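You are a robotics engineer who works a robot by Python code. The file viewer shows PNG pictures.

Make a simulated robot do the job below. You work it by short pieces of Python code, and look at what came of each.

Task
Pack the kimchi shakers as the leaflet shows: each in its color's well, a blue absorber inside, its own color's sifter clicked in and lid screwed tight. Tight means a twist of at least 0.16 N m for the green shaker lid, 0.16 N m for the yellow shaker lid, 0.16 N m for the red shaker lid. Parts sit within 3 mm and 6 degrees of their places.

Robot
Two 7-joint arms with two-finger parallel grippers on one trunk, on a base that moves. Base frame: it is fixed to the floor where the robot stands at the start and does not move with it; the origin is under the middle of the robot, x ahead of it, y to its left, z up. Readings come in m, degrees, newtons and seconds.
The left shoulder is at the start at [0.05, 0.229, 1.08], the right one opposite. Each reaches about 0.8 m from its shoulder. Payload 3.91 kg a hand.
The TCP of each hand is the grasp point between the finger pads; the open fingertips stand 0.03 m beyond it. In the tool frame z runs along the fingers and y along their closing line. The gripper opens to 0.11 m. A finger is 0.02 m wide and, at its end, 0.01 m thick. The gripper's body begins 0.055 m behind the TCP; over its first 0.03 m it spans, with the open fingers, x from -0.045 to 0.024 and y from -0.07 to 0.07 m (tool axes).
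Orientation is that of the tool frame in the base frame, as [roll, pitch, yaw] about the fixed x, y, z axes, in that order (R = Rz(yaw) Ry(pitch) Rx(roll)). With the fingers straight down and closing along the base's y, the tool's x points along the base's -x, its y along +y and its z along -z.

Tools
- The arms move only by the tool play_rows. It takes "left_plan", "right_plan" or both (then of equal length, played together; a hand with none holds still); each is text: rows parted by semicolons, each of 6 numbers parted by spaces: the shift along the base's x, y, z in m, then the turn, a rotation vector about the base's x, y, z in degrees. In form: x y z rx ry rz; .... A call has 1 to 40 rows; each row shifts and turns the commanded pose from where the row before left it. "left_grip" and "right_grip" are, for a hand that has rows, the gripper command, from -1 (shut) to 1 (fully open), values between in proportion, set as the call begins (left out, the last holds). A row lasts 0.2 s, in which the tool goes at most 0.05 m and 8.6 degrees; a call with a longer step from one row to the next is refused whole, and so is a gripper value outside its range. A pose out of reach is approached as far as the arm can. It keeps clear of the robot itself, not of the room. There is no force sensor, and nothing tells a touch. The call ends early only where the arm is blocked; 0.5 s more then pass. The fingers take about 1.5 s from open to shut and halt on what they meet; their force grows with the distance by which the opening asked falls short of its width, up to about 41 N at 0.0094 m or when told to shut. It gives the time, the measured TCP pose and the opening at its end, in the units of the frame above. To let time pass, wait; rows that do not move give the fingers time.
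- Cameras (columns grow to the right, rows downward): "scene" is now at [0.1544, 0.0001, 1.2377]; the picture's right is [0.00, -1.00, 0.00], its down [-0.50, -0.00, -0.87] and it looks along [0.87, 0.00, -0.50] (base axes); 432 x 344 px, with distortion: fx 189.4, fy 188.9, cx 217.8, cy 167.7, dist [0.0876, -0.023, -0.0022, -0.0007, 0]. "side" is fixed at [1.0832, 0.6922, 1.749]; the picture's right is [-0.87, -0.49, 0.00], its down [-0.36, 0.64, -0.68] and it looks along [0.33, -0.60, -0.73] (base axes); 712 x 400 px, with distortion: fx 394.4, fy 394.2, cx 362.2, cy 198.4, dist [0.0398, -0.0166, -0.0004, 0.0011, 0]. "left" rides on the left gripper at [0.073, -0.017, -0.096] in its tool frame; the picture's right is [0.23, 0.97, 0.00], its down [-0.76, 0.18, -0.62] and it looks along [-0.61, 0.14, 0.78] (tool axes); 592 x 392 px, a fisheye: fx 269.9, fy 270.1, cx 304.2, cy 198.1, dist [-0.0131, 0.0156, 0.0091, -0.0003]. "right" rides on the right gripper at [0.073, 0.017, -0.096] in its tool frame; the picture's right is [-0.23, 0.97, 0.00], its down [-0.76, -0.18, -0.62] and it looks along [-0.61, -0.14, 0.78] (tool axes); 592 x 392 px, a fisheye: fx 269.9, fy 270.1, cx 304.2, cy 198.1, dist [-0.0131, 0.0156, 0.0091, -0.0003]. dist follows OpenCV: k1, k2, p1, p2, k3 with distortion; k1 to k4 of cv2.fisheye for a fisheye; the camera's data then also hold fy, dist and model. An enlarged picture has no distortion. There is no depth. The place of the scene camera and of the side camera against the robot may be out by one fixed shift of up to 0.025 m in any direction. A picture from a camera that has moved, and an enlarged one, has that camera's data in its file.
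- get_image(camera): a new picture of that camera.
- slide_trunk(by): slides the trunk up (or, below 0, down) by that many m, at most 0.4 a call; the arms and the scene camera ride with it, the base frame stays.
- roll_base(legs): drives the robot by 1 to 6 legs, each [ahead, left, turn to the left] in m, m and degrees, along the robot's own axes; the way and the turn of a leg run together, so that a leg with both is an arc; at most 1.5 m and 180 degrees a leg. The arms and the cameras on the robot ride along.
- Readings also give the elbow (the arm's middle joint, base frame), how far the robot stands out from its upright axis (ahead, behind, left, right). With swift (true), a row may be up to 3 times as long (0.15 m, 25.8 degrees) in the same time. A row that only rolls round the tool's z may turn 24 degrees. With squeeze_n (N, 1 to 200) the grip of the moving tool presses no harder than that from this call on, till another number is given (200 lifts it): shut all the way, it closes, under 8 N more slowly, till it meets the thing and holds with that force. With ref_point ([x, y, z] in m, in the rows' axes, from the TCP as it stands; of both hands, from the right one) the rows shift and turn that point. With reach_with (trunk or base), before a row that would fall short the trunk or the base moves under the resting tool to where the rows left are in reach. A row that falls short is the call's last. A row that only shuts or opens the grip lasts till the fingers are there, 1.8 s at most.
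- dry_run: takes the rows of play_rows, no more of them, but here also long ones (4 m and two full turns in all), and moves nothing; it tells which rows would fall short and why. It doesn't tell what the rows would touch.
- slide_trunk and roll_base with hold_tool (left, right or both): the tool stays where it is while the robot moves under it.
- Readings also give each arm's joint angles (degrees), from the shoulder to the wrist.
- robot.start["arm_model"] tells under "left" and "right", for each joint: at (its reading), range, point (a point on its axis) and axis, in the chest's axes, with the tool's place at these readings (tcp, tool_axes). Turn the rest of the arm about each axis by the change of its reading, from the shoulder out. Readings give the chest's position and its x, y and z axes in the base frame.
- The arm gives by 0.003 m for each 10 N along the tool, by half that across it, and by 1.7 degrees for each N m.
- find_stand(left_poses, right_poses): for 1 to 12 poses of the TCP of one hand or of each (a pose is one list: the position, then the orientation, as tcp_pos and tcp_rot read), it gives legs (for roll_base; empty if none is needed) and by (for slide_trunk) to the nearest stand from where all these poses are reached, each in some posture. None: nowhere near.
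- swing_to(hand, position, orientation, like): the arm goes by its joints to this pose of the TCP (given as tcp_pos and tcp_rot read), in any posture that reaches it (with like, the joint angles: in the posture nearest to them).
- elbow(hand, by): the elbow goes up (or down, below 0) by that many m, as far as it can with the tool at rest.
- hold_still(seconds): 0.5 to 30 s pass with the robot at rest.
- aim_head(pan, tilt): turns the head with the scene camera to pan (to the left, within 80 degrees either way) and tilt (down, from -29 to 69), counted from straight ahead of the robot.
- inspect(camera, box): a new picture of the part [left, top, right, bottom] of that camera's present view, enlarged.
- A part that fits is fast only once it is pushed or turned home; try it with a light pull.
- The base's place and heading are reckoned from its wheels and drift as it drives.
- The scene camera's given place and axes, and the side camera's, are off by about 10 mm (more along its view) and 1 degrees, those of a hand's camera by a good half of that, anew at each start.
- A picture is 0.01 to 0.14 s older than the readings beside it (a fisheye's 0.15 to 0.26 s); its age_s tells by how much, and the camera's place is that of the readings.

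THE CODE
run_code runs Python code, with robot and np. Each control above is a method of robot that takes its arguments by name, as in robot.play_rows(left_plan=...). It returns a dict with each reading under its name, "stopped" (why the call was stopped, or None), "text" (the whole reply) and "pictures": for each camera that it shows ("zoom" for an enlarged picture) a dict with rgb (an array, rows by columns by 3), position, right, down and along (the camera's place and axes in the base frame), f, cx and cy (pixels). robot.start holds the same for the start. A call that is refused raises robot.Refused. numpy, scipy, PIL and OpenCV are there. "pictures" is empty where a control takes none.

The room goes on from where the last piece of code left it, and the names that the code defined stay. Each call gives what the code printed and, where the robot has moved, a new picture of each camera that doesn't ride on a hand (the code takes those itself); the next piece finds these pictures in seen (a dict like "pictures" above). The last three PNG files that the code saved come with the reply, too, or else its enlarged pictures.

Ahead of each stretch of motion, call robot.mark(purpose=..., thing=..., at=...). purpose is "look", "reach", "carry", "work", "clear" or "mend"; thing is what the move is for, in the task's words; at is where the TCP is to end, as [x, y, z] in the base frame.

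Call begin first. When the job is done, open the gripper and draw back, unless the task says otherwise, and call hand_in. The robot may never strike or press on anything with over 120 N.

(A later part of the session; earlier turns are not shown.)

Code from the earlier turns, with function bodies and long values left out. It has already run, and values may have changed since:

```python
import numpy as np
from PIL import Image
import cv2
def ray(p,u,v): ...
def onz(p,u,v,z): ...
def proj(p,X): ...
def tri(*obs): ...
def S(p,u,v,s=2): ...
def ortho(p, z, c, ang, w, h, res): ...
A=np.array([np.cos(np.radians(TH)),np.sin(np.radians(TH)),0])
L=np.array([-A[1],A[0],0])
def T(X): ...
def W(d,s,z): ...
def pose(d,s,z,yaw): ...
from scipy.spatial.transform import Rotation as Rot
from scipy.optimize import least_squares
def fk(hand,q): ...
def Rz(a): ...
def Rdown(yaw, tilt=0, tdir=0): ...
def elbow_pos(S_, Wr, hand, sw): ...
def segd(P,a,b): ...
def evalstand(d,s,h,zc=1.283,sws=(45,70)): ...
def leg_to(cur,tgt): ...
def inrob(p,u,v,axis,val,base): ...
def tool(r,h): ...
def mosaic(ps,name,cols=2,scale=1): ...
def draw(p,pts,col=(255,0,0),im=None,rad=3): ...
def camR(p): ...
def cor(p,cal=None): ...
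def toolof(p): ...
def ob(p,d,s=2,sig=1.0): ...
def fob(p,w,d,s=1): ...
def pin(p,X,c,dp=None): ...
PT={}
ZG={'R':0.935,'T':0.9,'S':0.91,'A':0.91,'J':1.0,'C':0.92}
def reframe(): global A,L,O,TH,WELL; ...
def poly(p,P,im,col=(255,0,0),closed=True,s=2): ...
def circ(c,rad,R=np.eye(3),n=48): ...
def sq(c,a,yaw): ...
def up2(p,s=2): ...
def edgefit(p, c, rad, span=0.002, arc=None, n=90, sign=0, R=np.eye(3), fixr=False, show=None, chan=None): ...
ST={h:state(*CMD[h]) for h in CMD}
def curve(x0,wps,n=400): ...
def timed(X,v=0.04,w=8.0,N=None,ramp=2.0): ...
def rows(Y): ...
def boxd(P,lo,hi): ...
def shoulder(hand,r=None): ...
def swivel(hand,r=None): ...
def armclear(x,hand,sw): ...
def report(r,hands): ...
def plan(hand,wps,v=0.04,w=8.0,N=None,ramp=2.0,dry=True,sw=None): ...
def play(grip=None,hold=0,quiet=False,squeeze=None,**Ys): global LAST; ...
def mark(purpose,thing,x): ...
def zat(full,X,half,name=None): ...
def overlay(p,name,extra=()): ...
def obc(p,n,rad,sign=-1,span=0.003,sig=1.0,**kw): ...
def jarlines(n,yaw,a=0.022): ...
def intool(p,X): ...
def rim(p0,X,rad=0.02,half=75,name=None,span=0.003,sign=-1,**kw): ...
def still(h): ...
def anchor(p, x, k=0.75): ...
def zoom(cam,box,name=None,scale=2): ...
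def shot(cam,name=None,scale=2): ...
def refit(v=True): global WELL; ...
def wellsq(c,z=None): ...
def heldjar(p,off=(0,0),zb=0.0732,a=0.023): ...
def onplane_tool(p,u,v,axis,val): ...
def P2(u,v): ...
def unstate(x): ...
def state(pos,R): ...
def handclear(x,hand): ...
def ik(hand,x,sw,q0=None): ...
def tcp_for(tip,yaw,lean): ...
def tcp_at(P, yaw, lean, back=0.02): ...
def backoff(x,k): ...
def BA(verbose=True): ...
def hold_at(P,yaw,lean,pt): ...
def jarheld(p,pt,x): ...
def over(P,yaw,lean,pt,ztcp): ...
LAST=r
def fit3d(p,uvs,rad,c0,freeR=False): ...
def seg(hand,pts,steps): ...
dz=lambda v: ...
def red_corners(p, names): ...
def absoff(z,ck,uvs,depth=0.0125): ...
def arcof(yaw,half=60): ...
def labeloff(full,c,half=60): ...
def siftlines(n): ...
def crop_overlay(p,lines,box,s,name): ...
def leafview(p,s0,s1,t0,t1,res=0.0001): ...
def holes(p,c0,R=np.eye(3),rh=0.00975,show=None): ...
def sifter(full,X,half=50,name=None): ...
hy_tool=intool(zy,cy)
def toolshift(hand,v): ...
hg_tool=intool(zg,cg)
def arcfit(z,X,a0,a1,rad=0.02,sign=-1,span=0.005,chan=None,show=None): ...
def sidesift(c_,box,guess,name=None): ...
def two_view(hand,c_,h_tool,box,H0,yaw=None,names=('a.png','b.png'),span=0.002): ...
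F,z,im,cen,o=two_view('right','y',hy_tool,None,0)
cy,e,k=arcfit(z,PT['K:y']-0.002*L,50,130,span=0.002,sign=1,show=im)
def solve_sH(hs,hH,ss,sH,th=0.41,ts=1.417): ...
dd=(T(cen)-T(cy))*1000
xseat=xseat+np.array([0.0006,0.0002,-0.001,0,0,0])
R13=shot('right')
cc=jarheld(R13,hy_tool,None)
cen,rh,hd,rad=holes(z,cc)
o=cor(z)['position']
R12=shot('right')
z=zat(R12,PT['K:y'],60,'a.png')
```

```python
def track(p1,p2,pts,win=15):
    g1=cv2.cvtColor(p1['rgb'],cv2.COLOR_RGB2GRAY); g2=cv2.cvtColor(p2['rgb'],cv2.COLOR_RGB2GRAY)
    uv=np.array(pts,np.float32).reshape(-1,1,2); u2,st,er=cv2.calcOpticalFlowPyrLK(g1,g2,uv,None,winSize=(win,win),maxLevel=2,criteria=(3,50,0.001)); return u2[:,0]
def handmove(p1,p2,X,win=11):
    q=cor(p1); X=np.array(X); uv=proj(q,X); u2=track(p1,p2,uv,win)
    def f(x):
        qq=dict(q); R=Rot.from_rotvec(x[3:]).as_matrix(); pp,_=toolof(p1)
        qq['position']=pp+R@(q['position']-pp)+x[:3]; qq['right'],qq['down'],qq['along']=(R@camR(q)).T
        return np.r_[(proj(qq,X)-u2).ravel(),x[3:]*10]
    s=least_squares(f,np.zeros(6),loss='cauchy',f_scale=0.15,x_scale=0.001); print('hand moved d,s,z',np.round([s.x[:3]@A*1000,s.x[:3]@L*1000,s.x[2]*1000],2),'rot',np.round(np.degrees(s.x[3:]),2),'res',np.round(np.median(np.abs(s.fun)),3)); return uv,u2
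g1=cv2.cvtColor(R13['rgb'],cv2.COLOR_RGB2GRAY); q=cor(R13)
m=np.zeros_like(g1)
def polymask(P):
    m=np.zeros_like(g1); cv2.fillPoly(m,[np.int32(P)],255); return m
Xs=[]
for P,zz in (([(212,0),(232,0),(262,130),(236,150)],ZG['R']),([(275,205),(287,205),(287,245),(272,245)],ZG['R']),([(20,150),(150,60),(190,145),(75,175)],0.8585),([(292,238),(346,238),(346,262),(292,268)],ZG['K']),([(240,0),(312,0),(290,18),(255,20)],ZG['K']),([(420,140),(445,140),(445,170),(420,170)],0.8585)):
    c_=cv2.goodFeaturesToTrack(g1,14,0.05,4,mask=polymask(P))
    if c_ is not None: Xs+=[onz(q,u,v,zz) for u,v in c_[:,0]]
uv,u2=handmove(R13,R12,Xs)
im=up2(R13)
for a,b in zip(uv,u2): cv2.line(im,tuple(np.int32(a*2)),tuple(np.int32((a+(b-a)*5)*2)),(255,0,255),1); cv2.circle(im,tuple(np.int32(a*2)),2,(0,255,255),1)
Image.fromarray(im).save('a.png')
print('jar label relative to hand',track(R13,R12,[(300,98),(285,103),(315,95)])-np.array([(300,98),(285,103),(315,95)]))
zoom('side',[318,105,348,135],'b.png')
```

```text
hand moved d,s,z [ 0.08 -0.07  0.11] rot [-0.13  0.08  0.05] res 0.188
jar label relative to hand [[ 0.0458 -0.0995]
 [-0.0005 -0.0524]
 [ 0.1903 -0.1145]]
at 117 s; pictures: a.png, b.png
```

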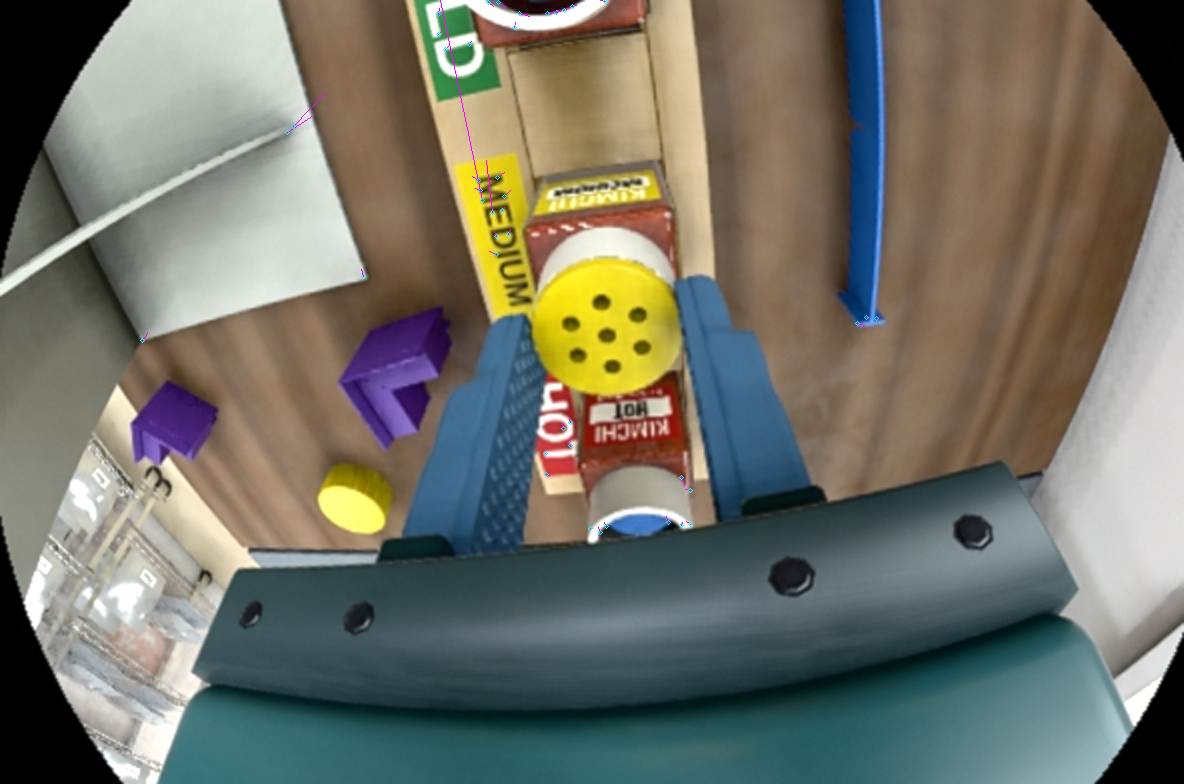

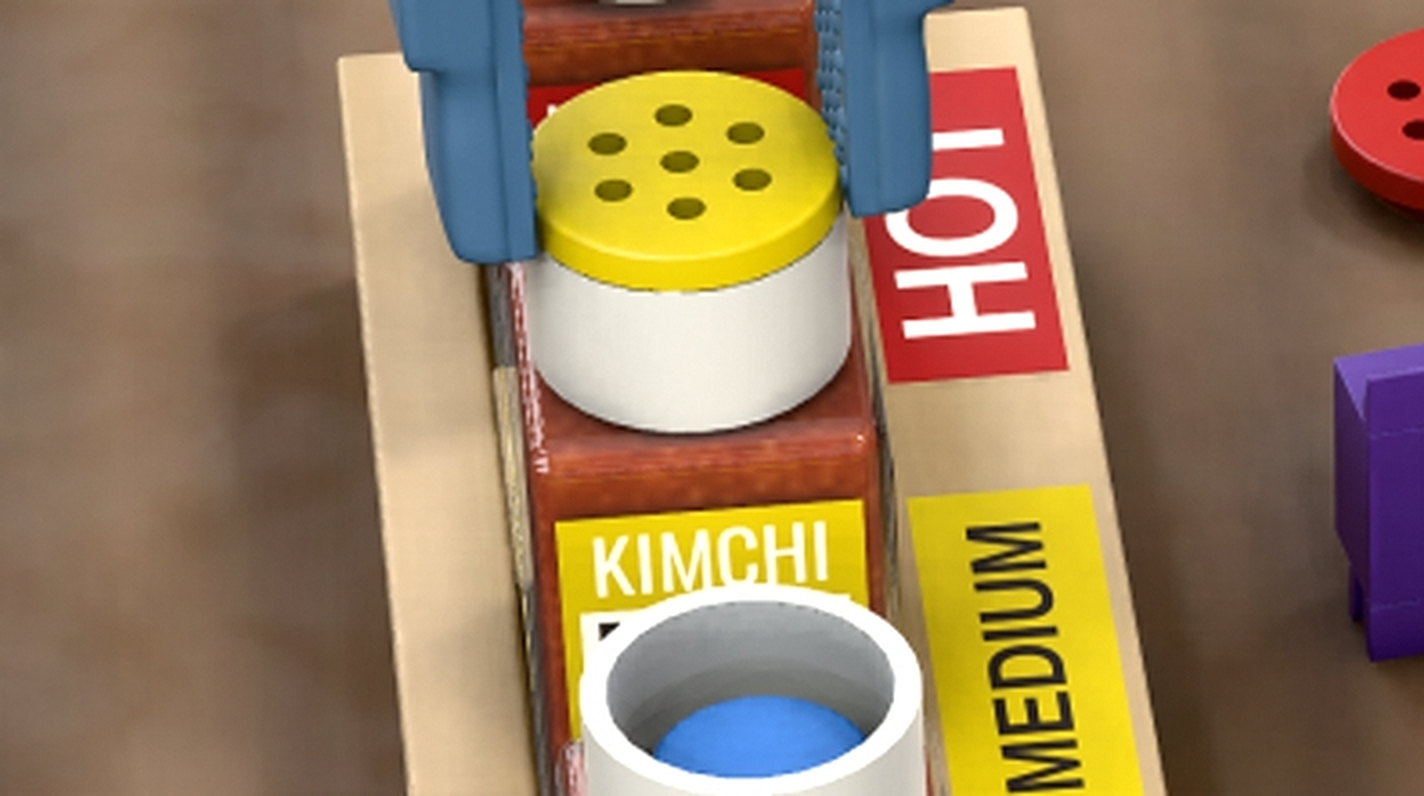

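```python
def track(p1,p2,pts,win=15):
    g1=cv2.cvtColor(p1['rgb'],cv2.COLOR_RGB2GRAY).astype(np.float32); g2=cv2.cvtColor(p2['rgb'],cv2.COLOR_RGB2GRAY).astype(np.float32); out=[]; k=4
    for u,v in np.array(pts,float):
        a=cv2.resize(cv2.getRectSubPix(g1,(win,win),(u,v)),None,fx=k,fy=k,interpolation=cv2.INTER_CUBIC); b=cv2.resize(cv2.getRectSubPix(g2,(win+10,win+10),(u,v)),None,fx=k,fy=k,interpolation=cv2.INTER_CUBIC)
        r=cv2.matchTemplate(b,a,cv2.TM_CCOEFF_NORMED); j,i=np.unravel_index(r.argmax(),r.shape); i=min(max(i,1),r.shape[1]-2); j=min(max(j,1),r.shape[0]-2)
        di=0.5*(r[j,i-1]-r[j,i+1])/(r[j,i-1]-2*r[j,i]+r[j,i+1]-1e-9); dj=0.5*(r[j-1,i]-r[j+1,i])/(r[j-1,i]-2*r[j,i]+r[j+1,i]-1e-9)
        out.append((u+(i+di)/k-5,v+(j+dj)/k-5))
    return np.array(out)
R14=shot('right')
for P in (R12,R14):
    uv,u2=handmove(R13,P,Xs); print(np.round(u2-uv,2)[::4].tolist())
    print('jar label relative to hand',np.round(track(R13,P,[(300,98),(285,103),(315,95)])-np.array([(300,98),(285,103),(315,95)]),2).tolist())
Image.fromarray(np.hstack([up2(R13)[:560,400:800],up2(R12)[:560,400:800],up2(R14)[:560,400:800]])).save('a.png')
sidesift('y',[322,102,342,122],PT['K:y']+[0,0,0.007],'b.png')
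```

```text
hand moved d,s,z [-0.01  0.04  0.07] rot [-0.13 -0.01  0.04] res 0.047
[[0.16, -0.28], [0.16, -0.33], [0.1, -0.3], [0.23, -0.39], [-0.02, -0.39], [0.16, -0.53], [0.24, -0.06], [-0.06, -0.27], [-0.18, -0.15], [-0.24, 0.01], [0.17, -0.14]]
jar label relative to hand [[-0.0, 0.01], [0.03, -0.02], [0.07, -0.0]]
hand moved d,s,z [-0.02  0.04  0.07] rot [-0.13 -0.01  0.05] res 0.043
[[0.16, -0.28], [0.16, -0.32], [0.11, -0.3], [0.23, -0.37], [-0.02, -0.39], [0.16, -0.54], [0.25, -0.06], [-0.05, -0.27], [-0.19, -0.15], [-0.25, 0.0], [0.16, -0.14]]
jar label relative to hand [[-0.01, 0.01], [0.03, -0.02], [0.07, -0.01]]
side: rim [-0.59  1.49  0.  ] e 0.00021 sifter-rim [ 0.83 -1.23  7.  ] hd 30.4
at 117 s; pictures: a.png, b.png
```

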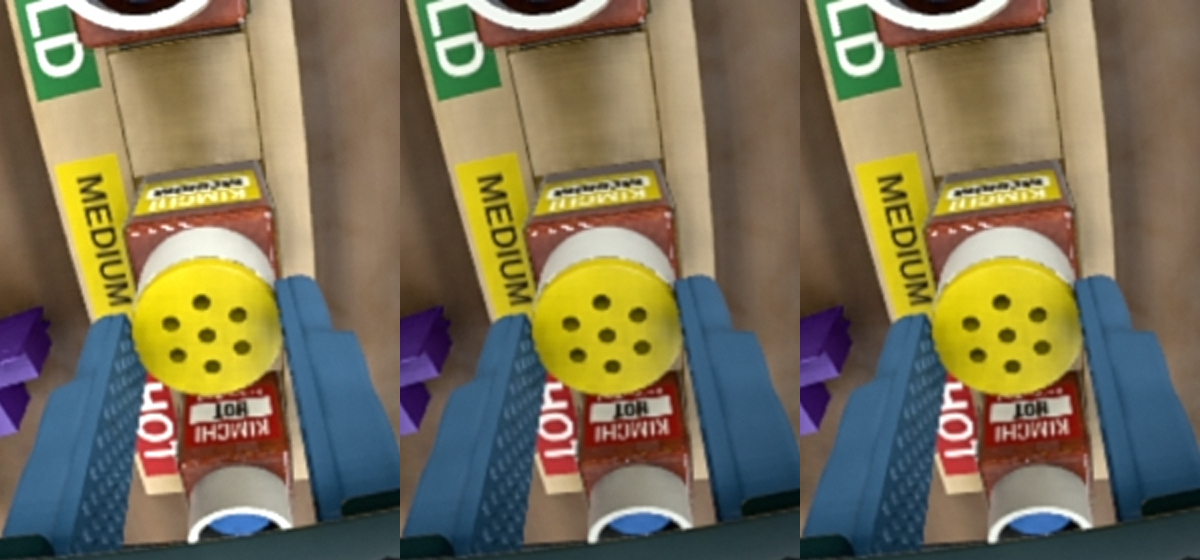

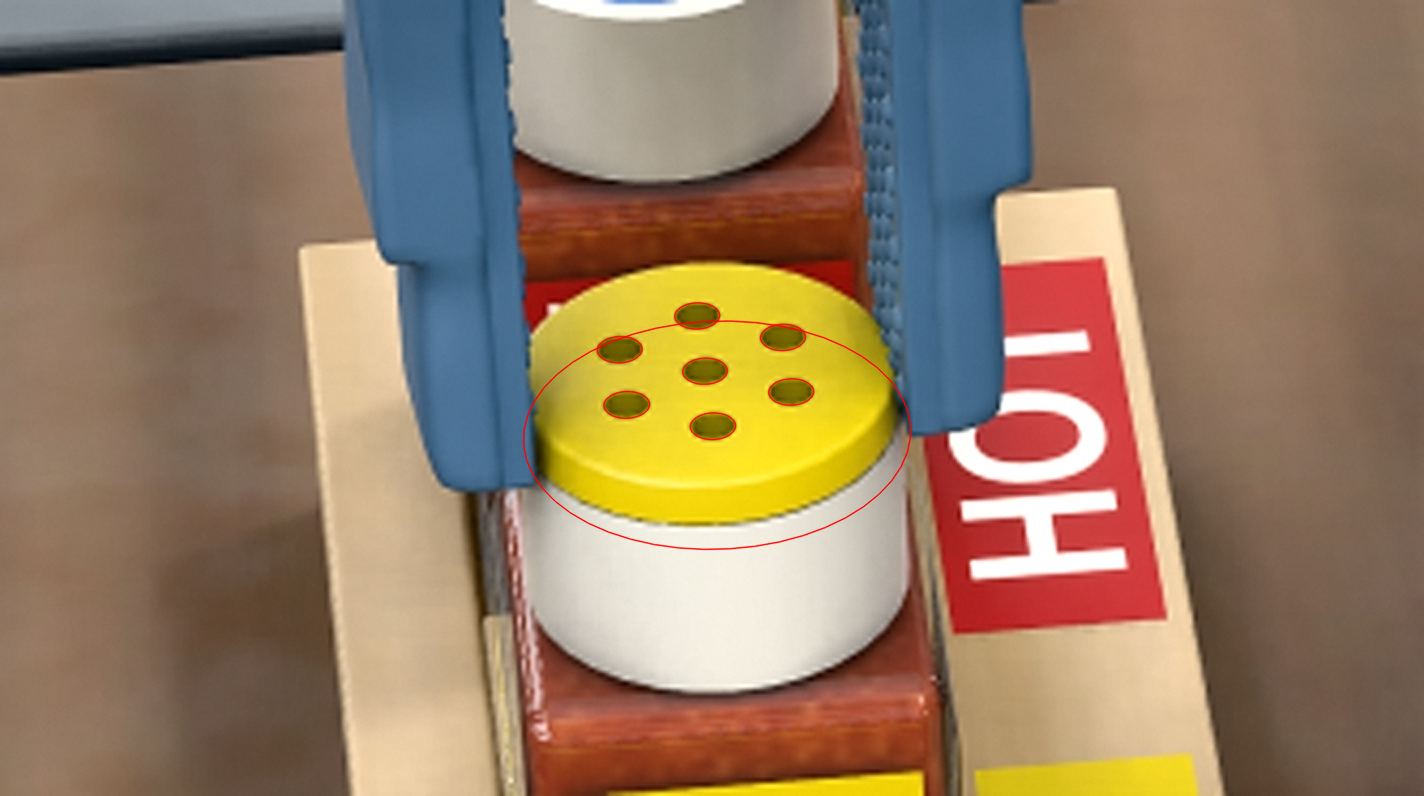

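```python
r=robot.hold_still(seconds=0.5); print(r['text'][:400])
R14=shot('right')
uv,u2=handmove(R13,R14,Xs)
print('jar label relative to hand',np.round(track(R13,R14,[(300,98),(285,103),(315,95)])-np.array([(300,98),(285,103),(315,95)]),2).tolist())
zoom('side',[322,102,342,122],'b.png')
print([np.round(T(PT['R:y'+k]),4) for k in ('FL','FR','BL','BR')])
```

```text
clock: 117.6
left_tcp_pos: [1.5243, 0.1266, 0.8958]
left_tcp_rot: [-179.8, 0.0, 93.6]
left_gripper_width: 0.0375
left_joint angles: [69.1, 58.7, -96.0, 78.1, 83.9, -64.6, -83.3]
left_elbow: [1.2556, 0.1236, 1.2166]
right_tcp_pos: [1.715, -0.1836, 0.9996]
right_tcp_rot: [180.0, 0.1, 133.6]
right_gripper_width: 0.0377
right_joint angles: [84.6, -8.8, -102.9, 41.1, -84.5, 78.1, -65.5]
right_elbow: [1
hand moved d,s,z [-0.24 -0.42  1.85] rot [-0.03  0.03  0.09] res 0.078
jar label relative to hand [[-0.17, -0.04], [-0.1, -0.06], [-0.0, -0.05]]
[array([0.3521, 0.2614, 0.8925]), array([0.3518, 0.2131, 0.8925]), array([0.3984, 0.2611, 0.8925]), array([0.3979, 0.2134, 0.8925])]
at 118 s; pictures: scene, side, b.png
```

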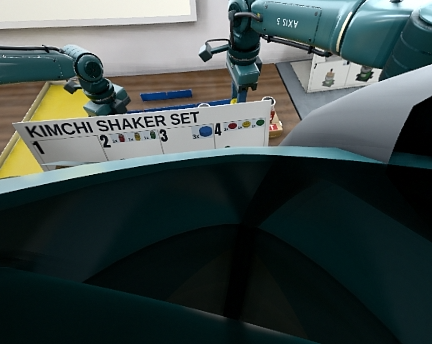

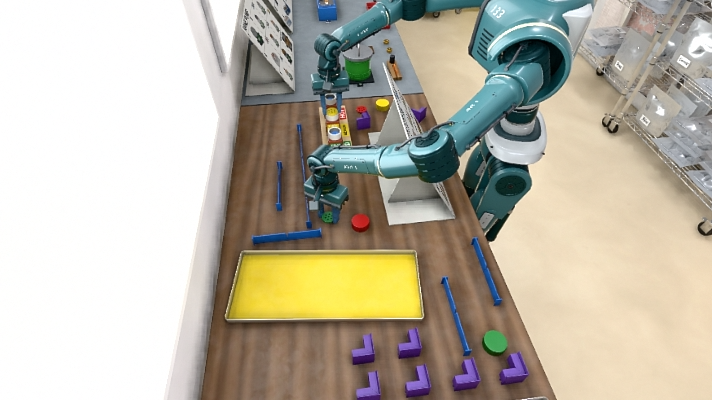

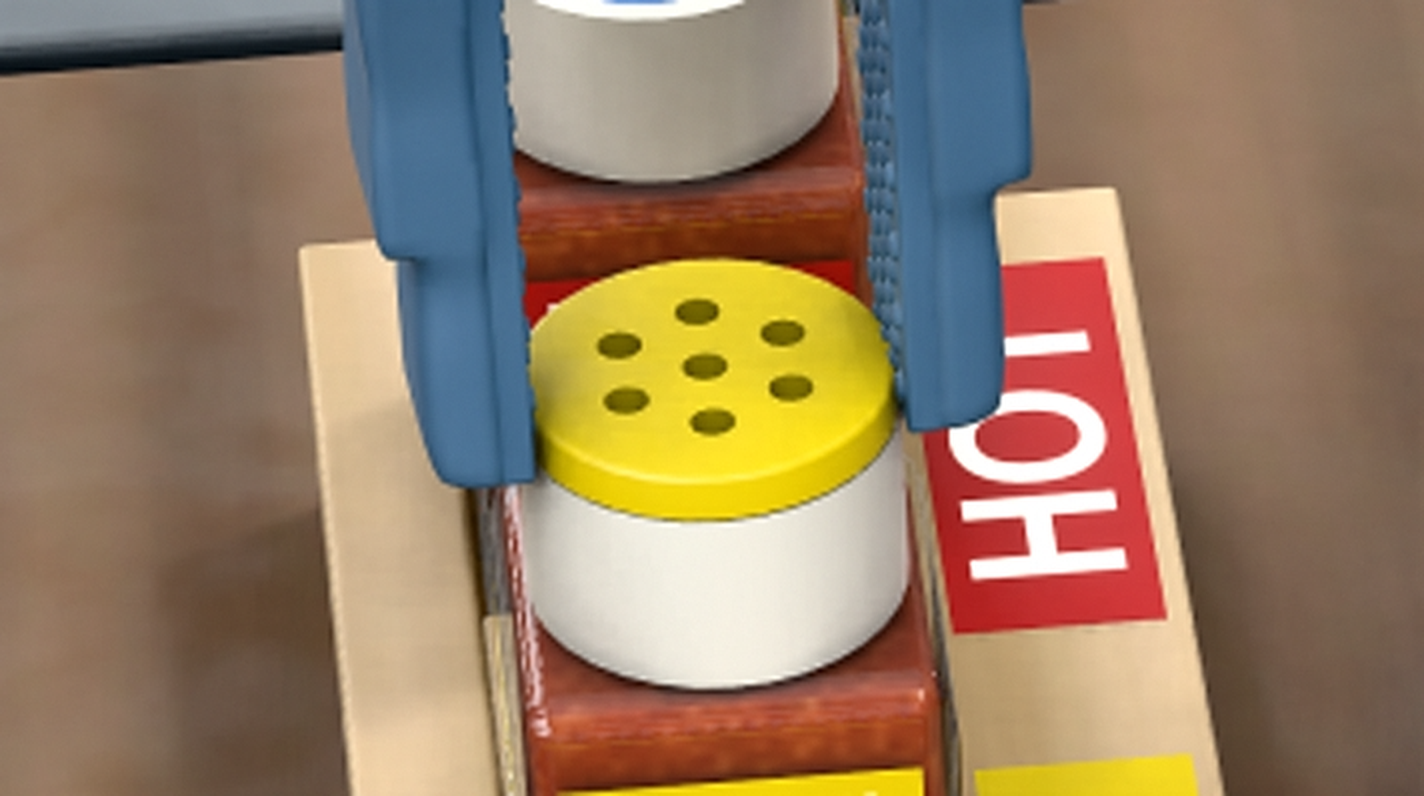

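```python
print(T(PT['S:r']),hg_tool)
xs_y=xseat.copy()
save=ST['right'].copy(); ST['right']=xs_y+dz(0.0)
Sr=T(PT['S:r']); xr_pre=np.array([Sr[0],Sr[1],0.8687+0.026+0.03,-79.4,0,0])
YR=plan('right',[ST['right']+dz(0.03),[0.35,0.19,1.045,-84,0,0],[0.27,0.09,1.02,-80,0,0],xr_pre+dz(0.03),xr_pre],v=0.03)
ST['right']=save
Kg=T(PT['K:g']); xg_pre=hold_at([Kg[0],Kg[1],Kg[2]+0.005+0.011],-108,0,hg_tool)
YL=plan('left',[ST['left']+dz(0.06),[0.41,0.53,1.04,-120,0,0],[0.38,0.37,1.05,-110,0,0],xg_pre+dz(0.02),xg_pre],v=0.035)
print(np.round(YR,3)); print(np.round(YL,3))
```

```text
[0.2574 0.0871 0.8687] [-0.001   0.0001  0.0252]
plan right 13 rows; hand-leaflet 0.037 arm axis-leaflet 0.108 every row is in reach
plan left 14 rows; hand-leaflet 0.085 arm axis-leaflet 0.100 every row is in reach
[[  0.375   0.235   0.996 -85.      0.      0.   ]
 [  0.375   0.235   1.003 -84.993   0.      0.   ]
 [  0.372   0.229   1.022 -84.862   0.      0.   ]
 [  0.361   0.21    1.037 -84.428   0.      0.   ]
 [  0.346   0.187   1.04  -83.757   0.      0.   ]
 [  0.33    0.165   1.038 -82.979   0.      0.   ]
 [  0.313   0.144   1.033 -82.16    0.      0.   ]
 [  0.297   0.123   1.027 -81.328   0.      0.   ]
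 [  0.28    0.104   1.017 -80.52    0.      0.   ]
 [  0.267   0.09    0.998 -79.854   0.      0.   ]
 [  0.261   0.088   0.972 -79.572   0.      0.   ]
 [  0.258   0.087   0.946 -79.435   0.      0.   ]
 [  0.257   0.087   0.93  -79.402   0.      0.   ]
 [  0.257   0.087   0.925 -79.4     0.      0.   ]]
[[   0.418    0.596    0.895 -125.       0.       0.   ]
 [   0.418    0.596    0.903 -124.988    0.       0.   ]
 [   0.417    0.594    0.927 -124.806    0.       0.   ]
 [   0.416    0.586    0.958 -124.176    0.       0.   ]
 [   0.415    0.571    0.987 -123.081    0.       0.   ]
 [   0.412    0.55     1.011 -121.557    0.       0.   ]
 [   0.408    0.523    1.028 -119.719    0.       0.   ]
 [   0.403    0.493    1.039 -117.755    0.       0.   ]
 [   0.397    0.462    1.044 -115.767    0.       0.   ]
 [   0.391    0.431    1.046 -113.791    0.       0.   ]
 [   0.386    0.399    1.046 -111.83     0.       0.   ]
 [   0.38     0.367    1.044 -109.912    0.       0.   ]
 [   0.376    0.341    1.029 -108.434    0.       0.   ]
 [   0.375    0.334    1.012 -108.025    0.       0.   ]
 [   0.375    0.333    1.006 -108.       0.       0.   ]]
at 118 s; pictures: scene, side
```

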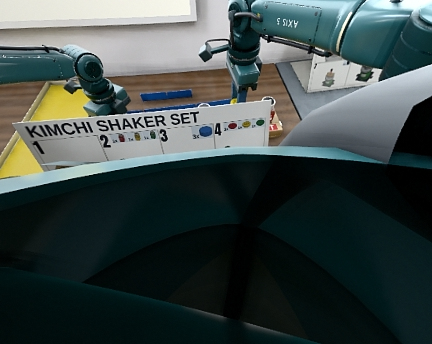

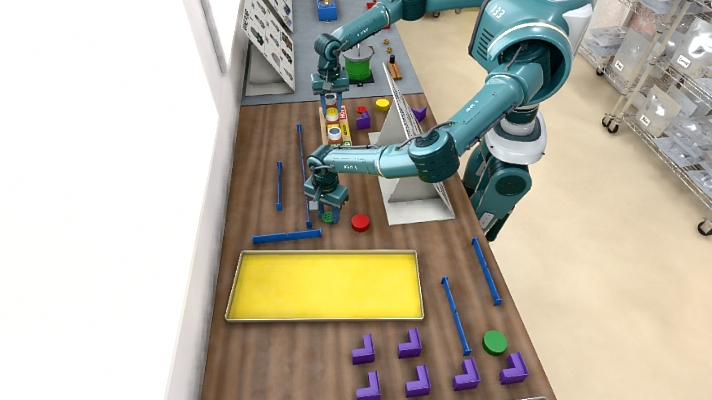

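```python
mark('clear','yellow sifter',xs_y)
play(right=seg('right',[xs_y],[2]),quiet=True)
play(right=still('right'),grip=0.056,quiet=True); print(LAST['right_gripper_width'])
mark('carry','green sifter (right hand reaches for the red sifter)',xg_pre)
play(left=YL,right=YR,hold=3)
L20=shot('left','a.png'); R20=shot('right')
sr,hd,p=sifter(R20,PT['S:r'],name='b.png')
zoom('side',[312,95,352,150],'c.png')
```

```text
0.0566
left t 122.1 at [   0.3759    0.3332    1.0084 -107.6391    0.1       0.2   ] err [0.7 0.1 2.4] [0.36 0.1  0.2 ] w 0.0375 
   q [81.3, 29.6, -91.3, 81.1, 83.5, -83.4, -35.4] swivel 90 elbow [0.267 0.61  1.237] axis-leaflet 0.119 chest z 1.2788 stopped: None
right t 122.1 at [  0.2563   0.0866   0.9257 -79.3391   0.1     -0.1   ] err [-1.1 -0.5  1. ] [ 0.06  0.1  -0.1 ] w 0.0566 
   q [83.7, 26.3, -111.2, 82.3, -92.9, 65.5, -63.2] swivel 76 elbow [ 0.023 -0.063  1.24 ] axis-leaflet 0.139 chest z 1.2788 stopped: None
sifter top [0.2572 0.0852 0.8694] heading 35.3 spread 0.00 in tool [-1.9 -0.3 55.5]
at 122 s; pictures: scene, side, a.png, b.png, c.png
```

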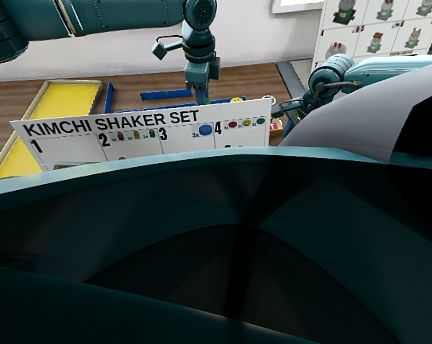

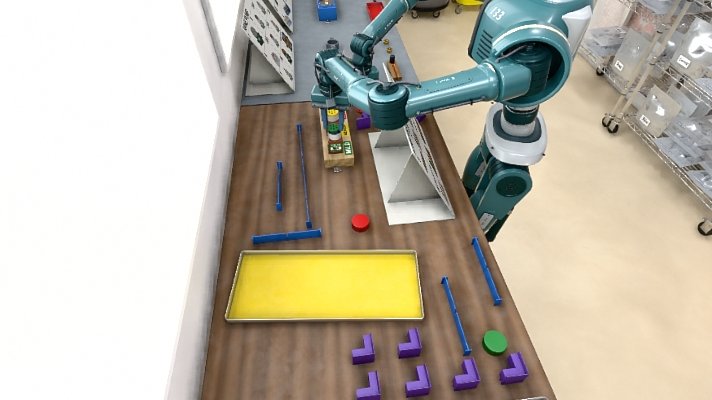

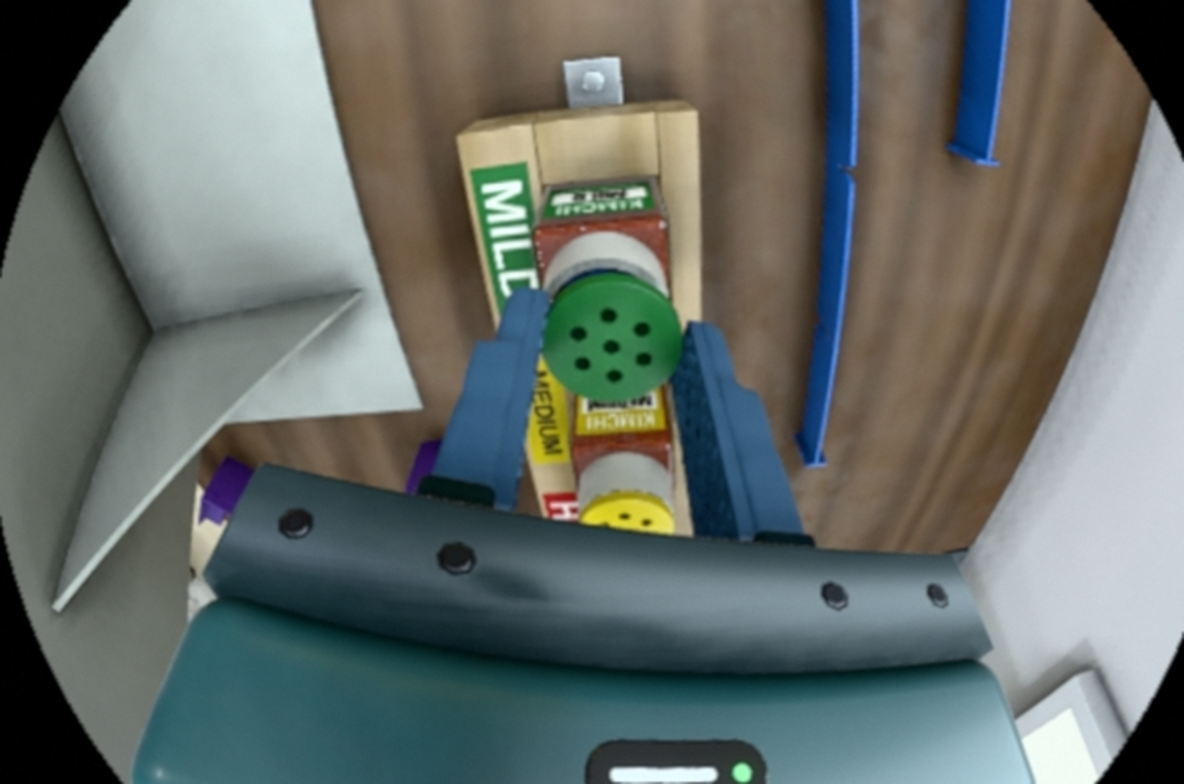

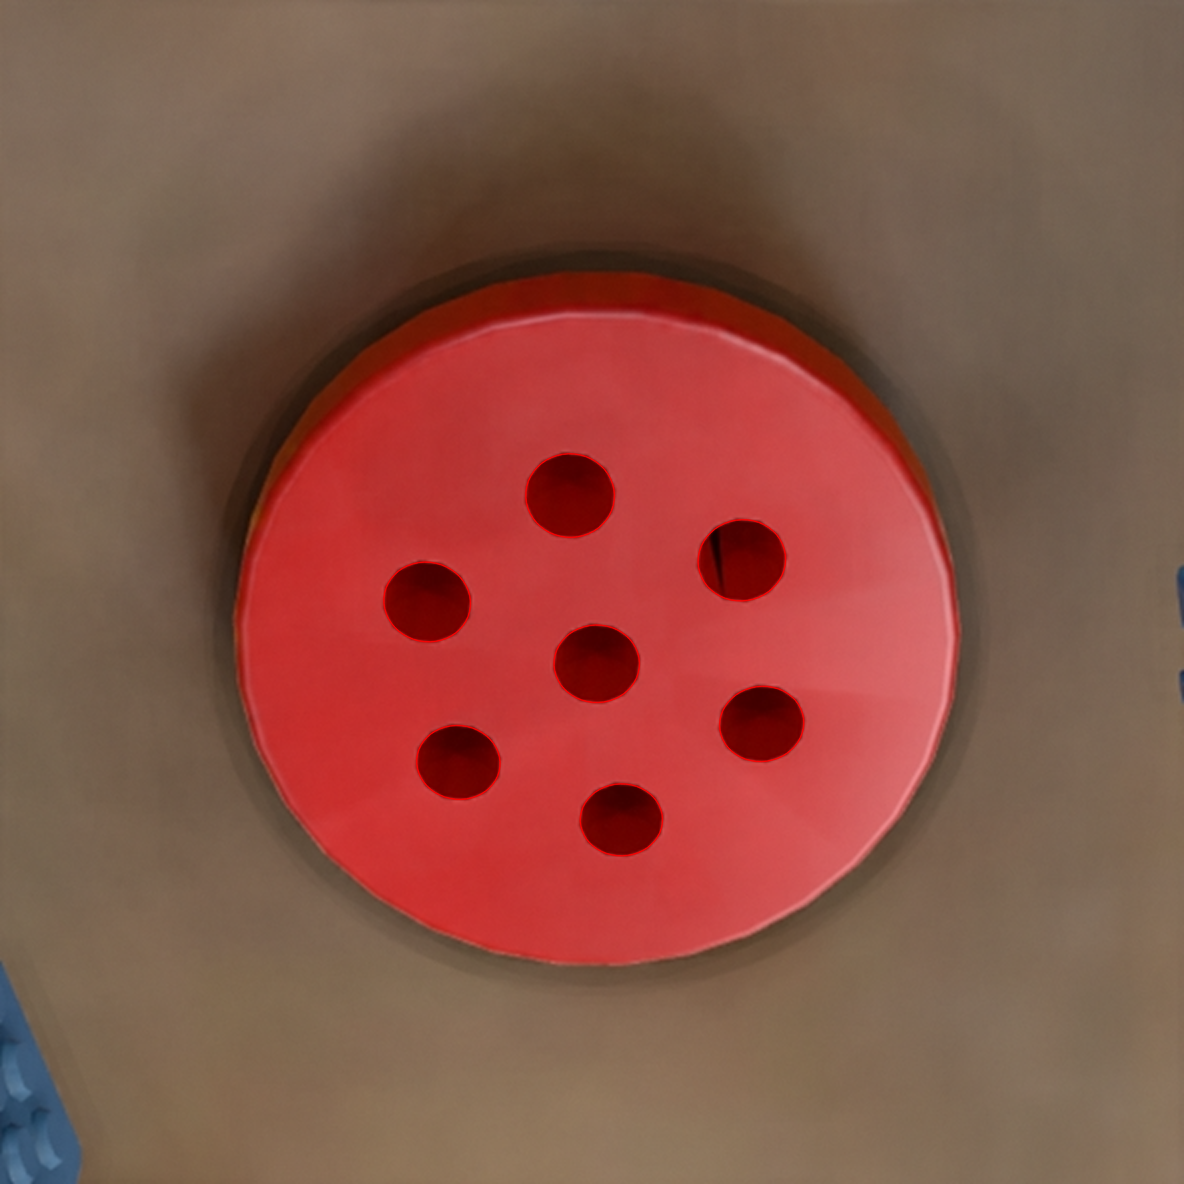

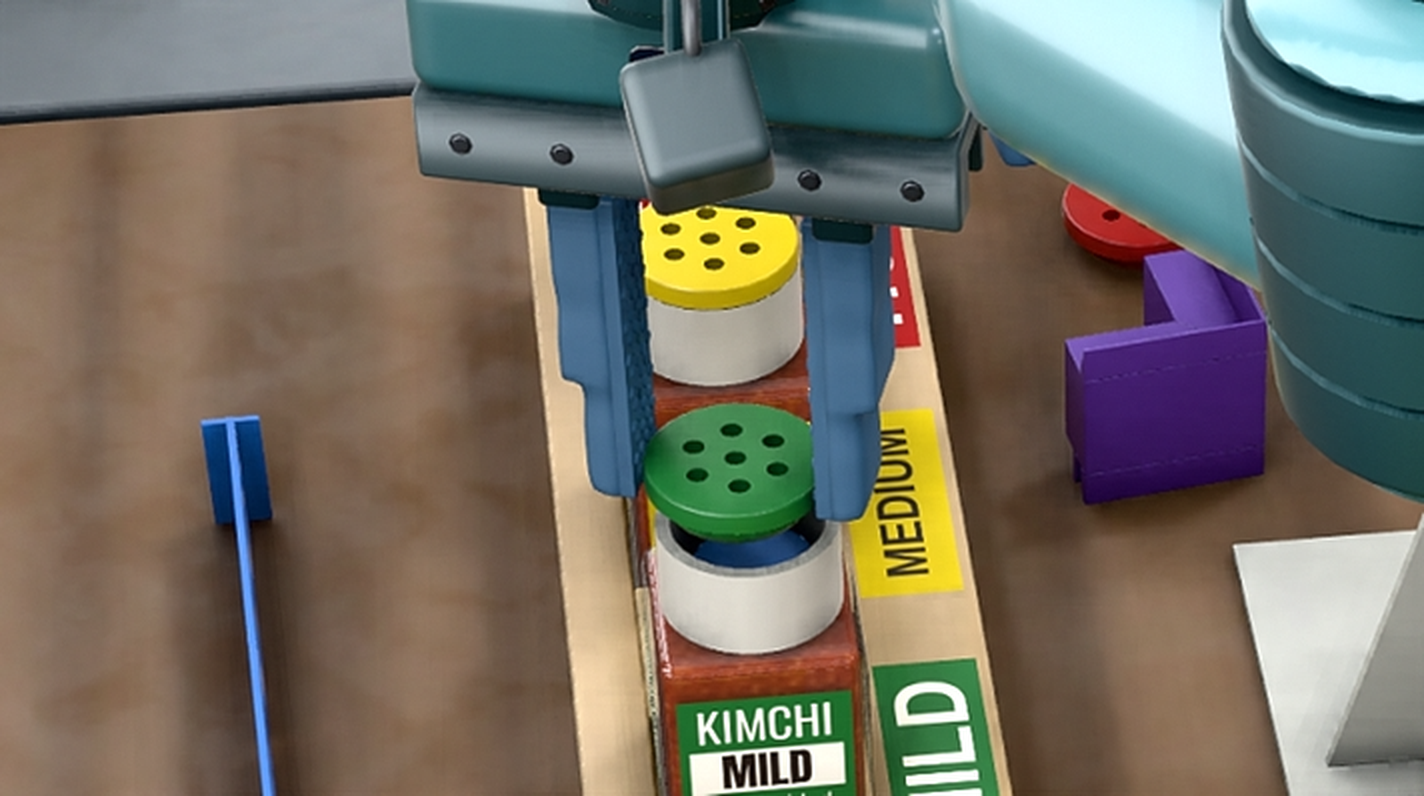

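```python
def sidebox(X,half=10):
    u,v=proj(cor(shot('side')),X)[0]; return [u-half,v-half,u+half,v+half]
def two_view(hand,c_,h_tool,Hs=None,shift=(0,0),span=0.003):
    K=PT['K:'+c_]; yaw=ST[hand][3]
    F=shot(hand); z=zat(F,K,60); im=up2(z); cc=jarheld(F,h_tool,None); cen,rh,hd,rad=holes(z,cc,show=im); o=cor(z)['position']
    a=np.degrees(np.arctan2((o-K)@L,(o-K)@A))
    cy,e,k=arcfit(z,K+shift[0]*A+shift[1]*L,a-42,a+42,span=span,sign=1,show=im); Image.fromarray(im).save('a.png')
    d1=(T(cen)-T(cy)); u=(o-K)*[1,1,0]; u/=np.linalg.norm(u); v=T(o)-T(cy+0.018*u); g1=v[:2]/v[2]
    zs=zoom('side',sidebox(K+[0,0,0.004])); ims=up2(zs); os_=cor(zs)['position']
    cs,e2,k=arcfit(zs,K+0.001*L,30,150,sign=1,span=0.002,show=ims); guess=K+[0,0,d1[2]]+(cen-cy)*[1,1,0]+(cs-K)
    cen2,rh2,hd2,rad=holes(zs,guess,show=ims); Image.fromarray(ims).save('b.png'); d2=T(cen2)-T(cs); v=T(os_)-T(cen2); g2=v[:2]/v[2]
    M=np.array([[1,0,-g1[0]],[0,1,-g1[1]],[1,0,-g2[0]],[0,1,-g2[1]]]); b=np.r_[d1[:2]-g1*d1[2],d2[:2]-g2*d2[2]]
    s=np.linalg.lstsq(M,b,rcond=None)[0]; print('hand',np.round(d1*1000,2),'e %.5f'%e,'side',np.round(d2*1000,2),'e %.5f'%e2,'-> d,s,H',np.round(s*1000,2),'res',np.round((M@s-b)*1000,2),'heading %.1f %.1f'%(hd,hd2),'in tool',np.round(intool(z,o+(cen-o)*0.00975/rh)*1000,1)); return s
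s=two_view('left','g',hg_tool)
```

```text
hand [ 1.94  0.73 16.57] e 0.00000 side [ 1.7   0.38 16.57] e 0.00007 -> d,s,H [ 1.84  0.91 16.98] res [-0.12  0.    0.12 -0.  ] heading 29.8 30.2 in tool [-1.1  0.1 25.3]
at 122 s; pictures: a.png, b.png
```

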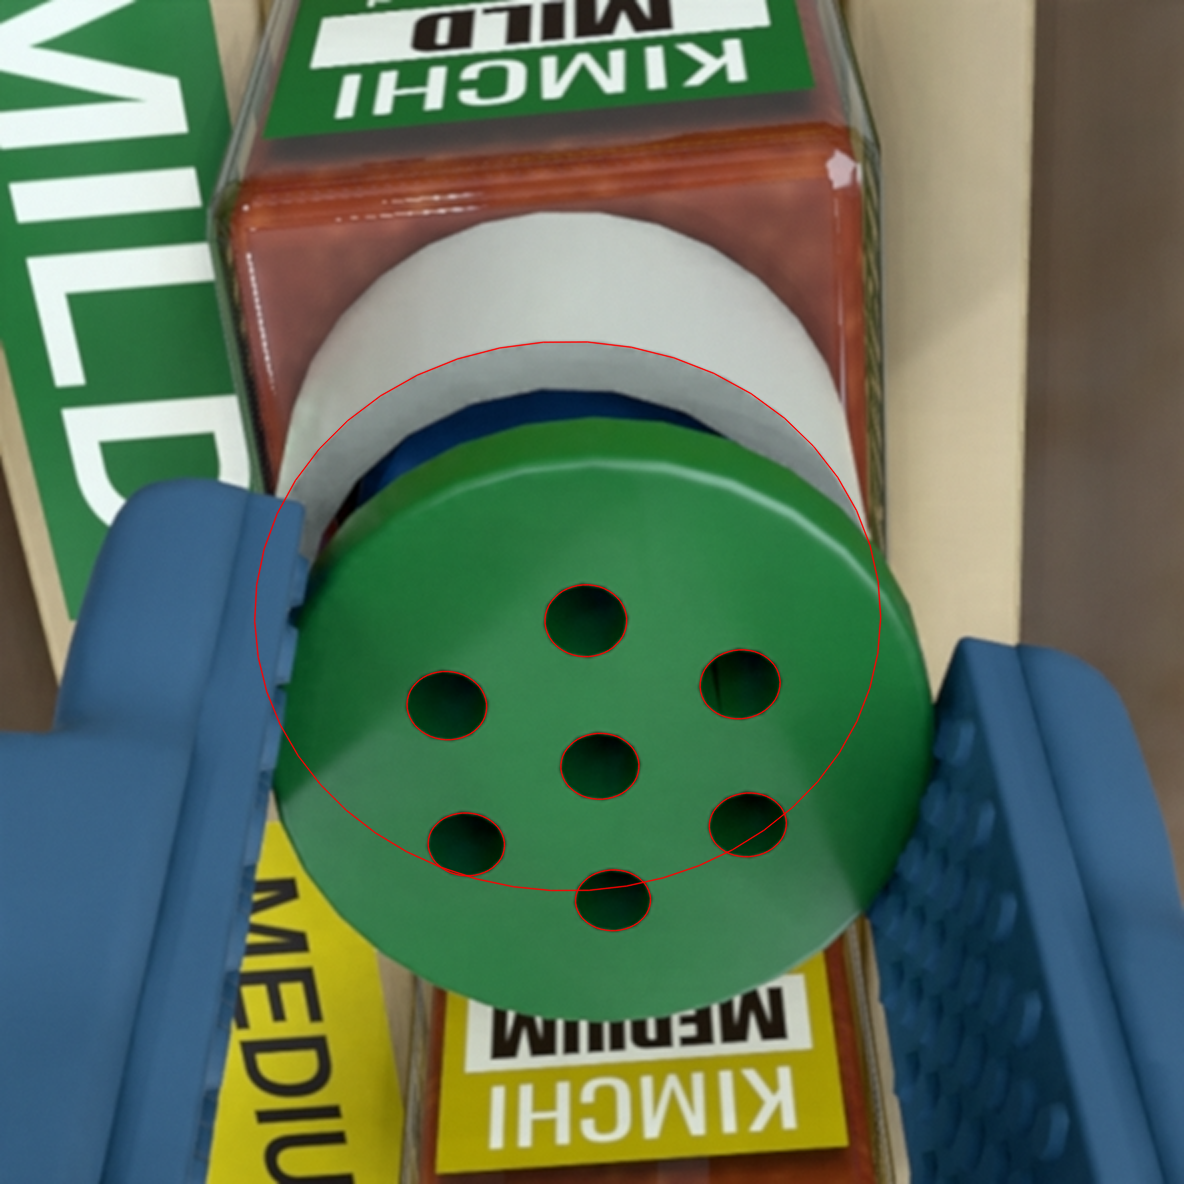

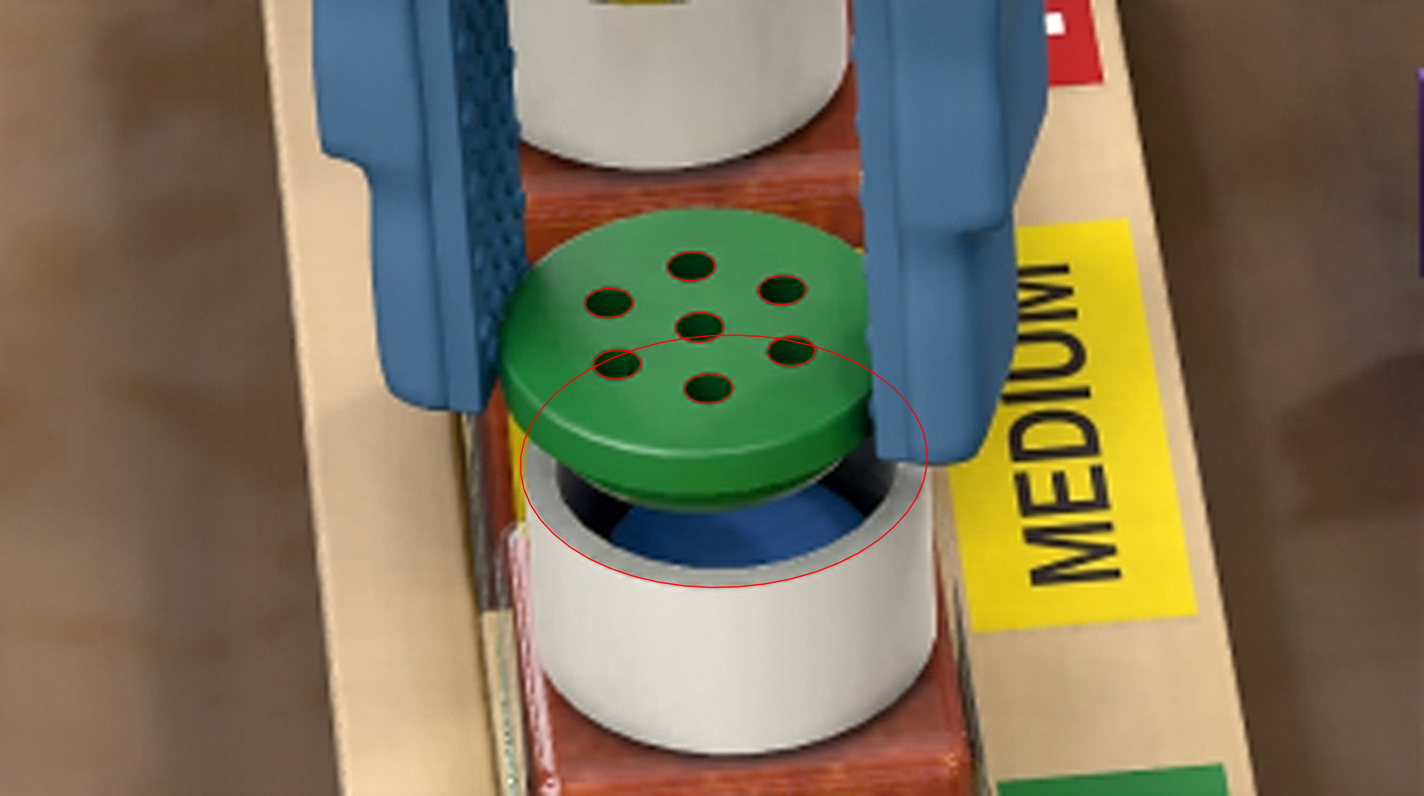

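```python
xl=ST['left']+np.array([-s[0],-s[1],-(s[2]-0.012),0,0,0])
xr=toolshift('right',[-0.0019,0,0.0292])
mark('carry','green sifter (right hand reaches for the red sifter)',xl)
YR=seg('right',[xr+dz(0.012),xr+dz(0.003),xr],[2,1,1])
play(left=seg('left',[xl],[3]),right=YR,hold=3)
s=two_view('left','g',hg_tool)
R21=shot('right'); sr,hd,p=sifter(R21,PT['S:r'],half=60,name='c.png')
```

```text
left t 123.6 at [   0.3736    0.3314    1.003  -107.6391    0.1       0.3   ] err [ 0.3 -0.8  1.9] [0.36 0.1  0.3 ] w 0.0375 
   q [80.7, 29.2, -91.5, 81.0, 83.0, -82.9, -35.2] swivel 92 elbow [0.267 0.609 1.23 ] axis-leaflet 0.113 chest z 1.2788 stopped: None
right t 123.6 at [  0.2573   0.0858   0.8949 -79.3391   0.1     -0.1   ] err [-0.4  0.5 -0.6] [ 0.06  0.1  -0.1 ] w 0.0566 
   q [80.4, 24.9, -111.9, 78.7, -94.3, 62.9, -64.4] swivel 74 elbow [ 0.027 -0.057  1.224] axis-leaflet 0.144 chest z 1.2788 stopped: None
hand [-0.23 -0.75 11.53] e 0.00002 side [-0.2  -0.6  11.53] e 0.00007 -> d,s,H [-0.22 -0.83 11.36] res [ 0.01 -0.   -0.01  0.  ] heading 29.8 30.1 in tool [-1.1  0.1 25.3]
sifter top [0.2574 0.0852 0.8699] heading 35.4 spread 0.00 in tool [ 0.1 -0.1 25.6]
at 124 s; pictures: scene, side, a.png, b.png, c.png
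```

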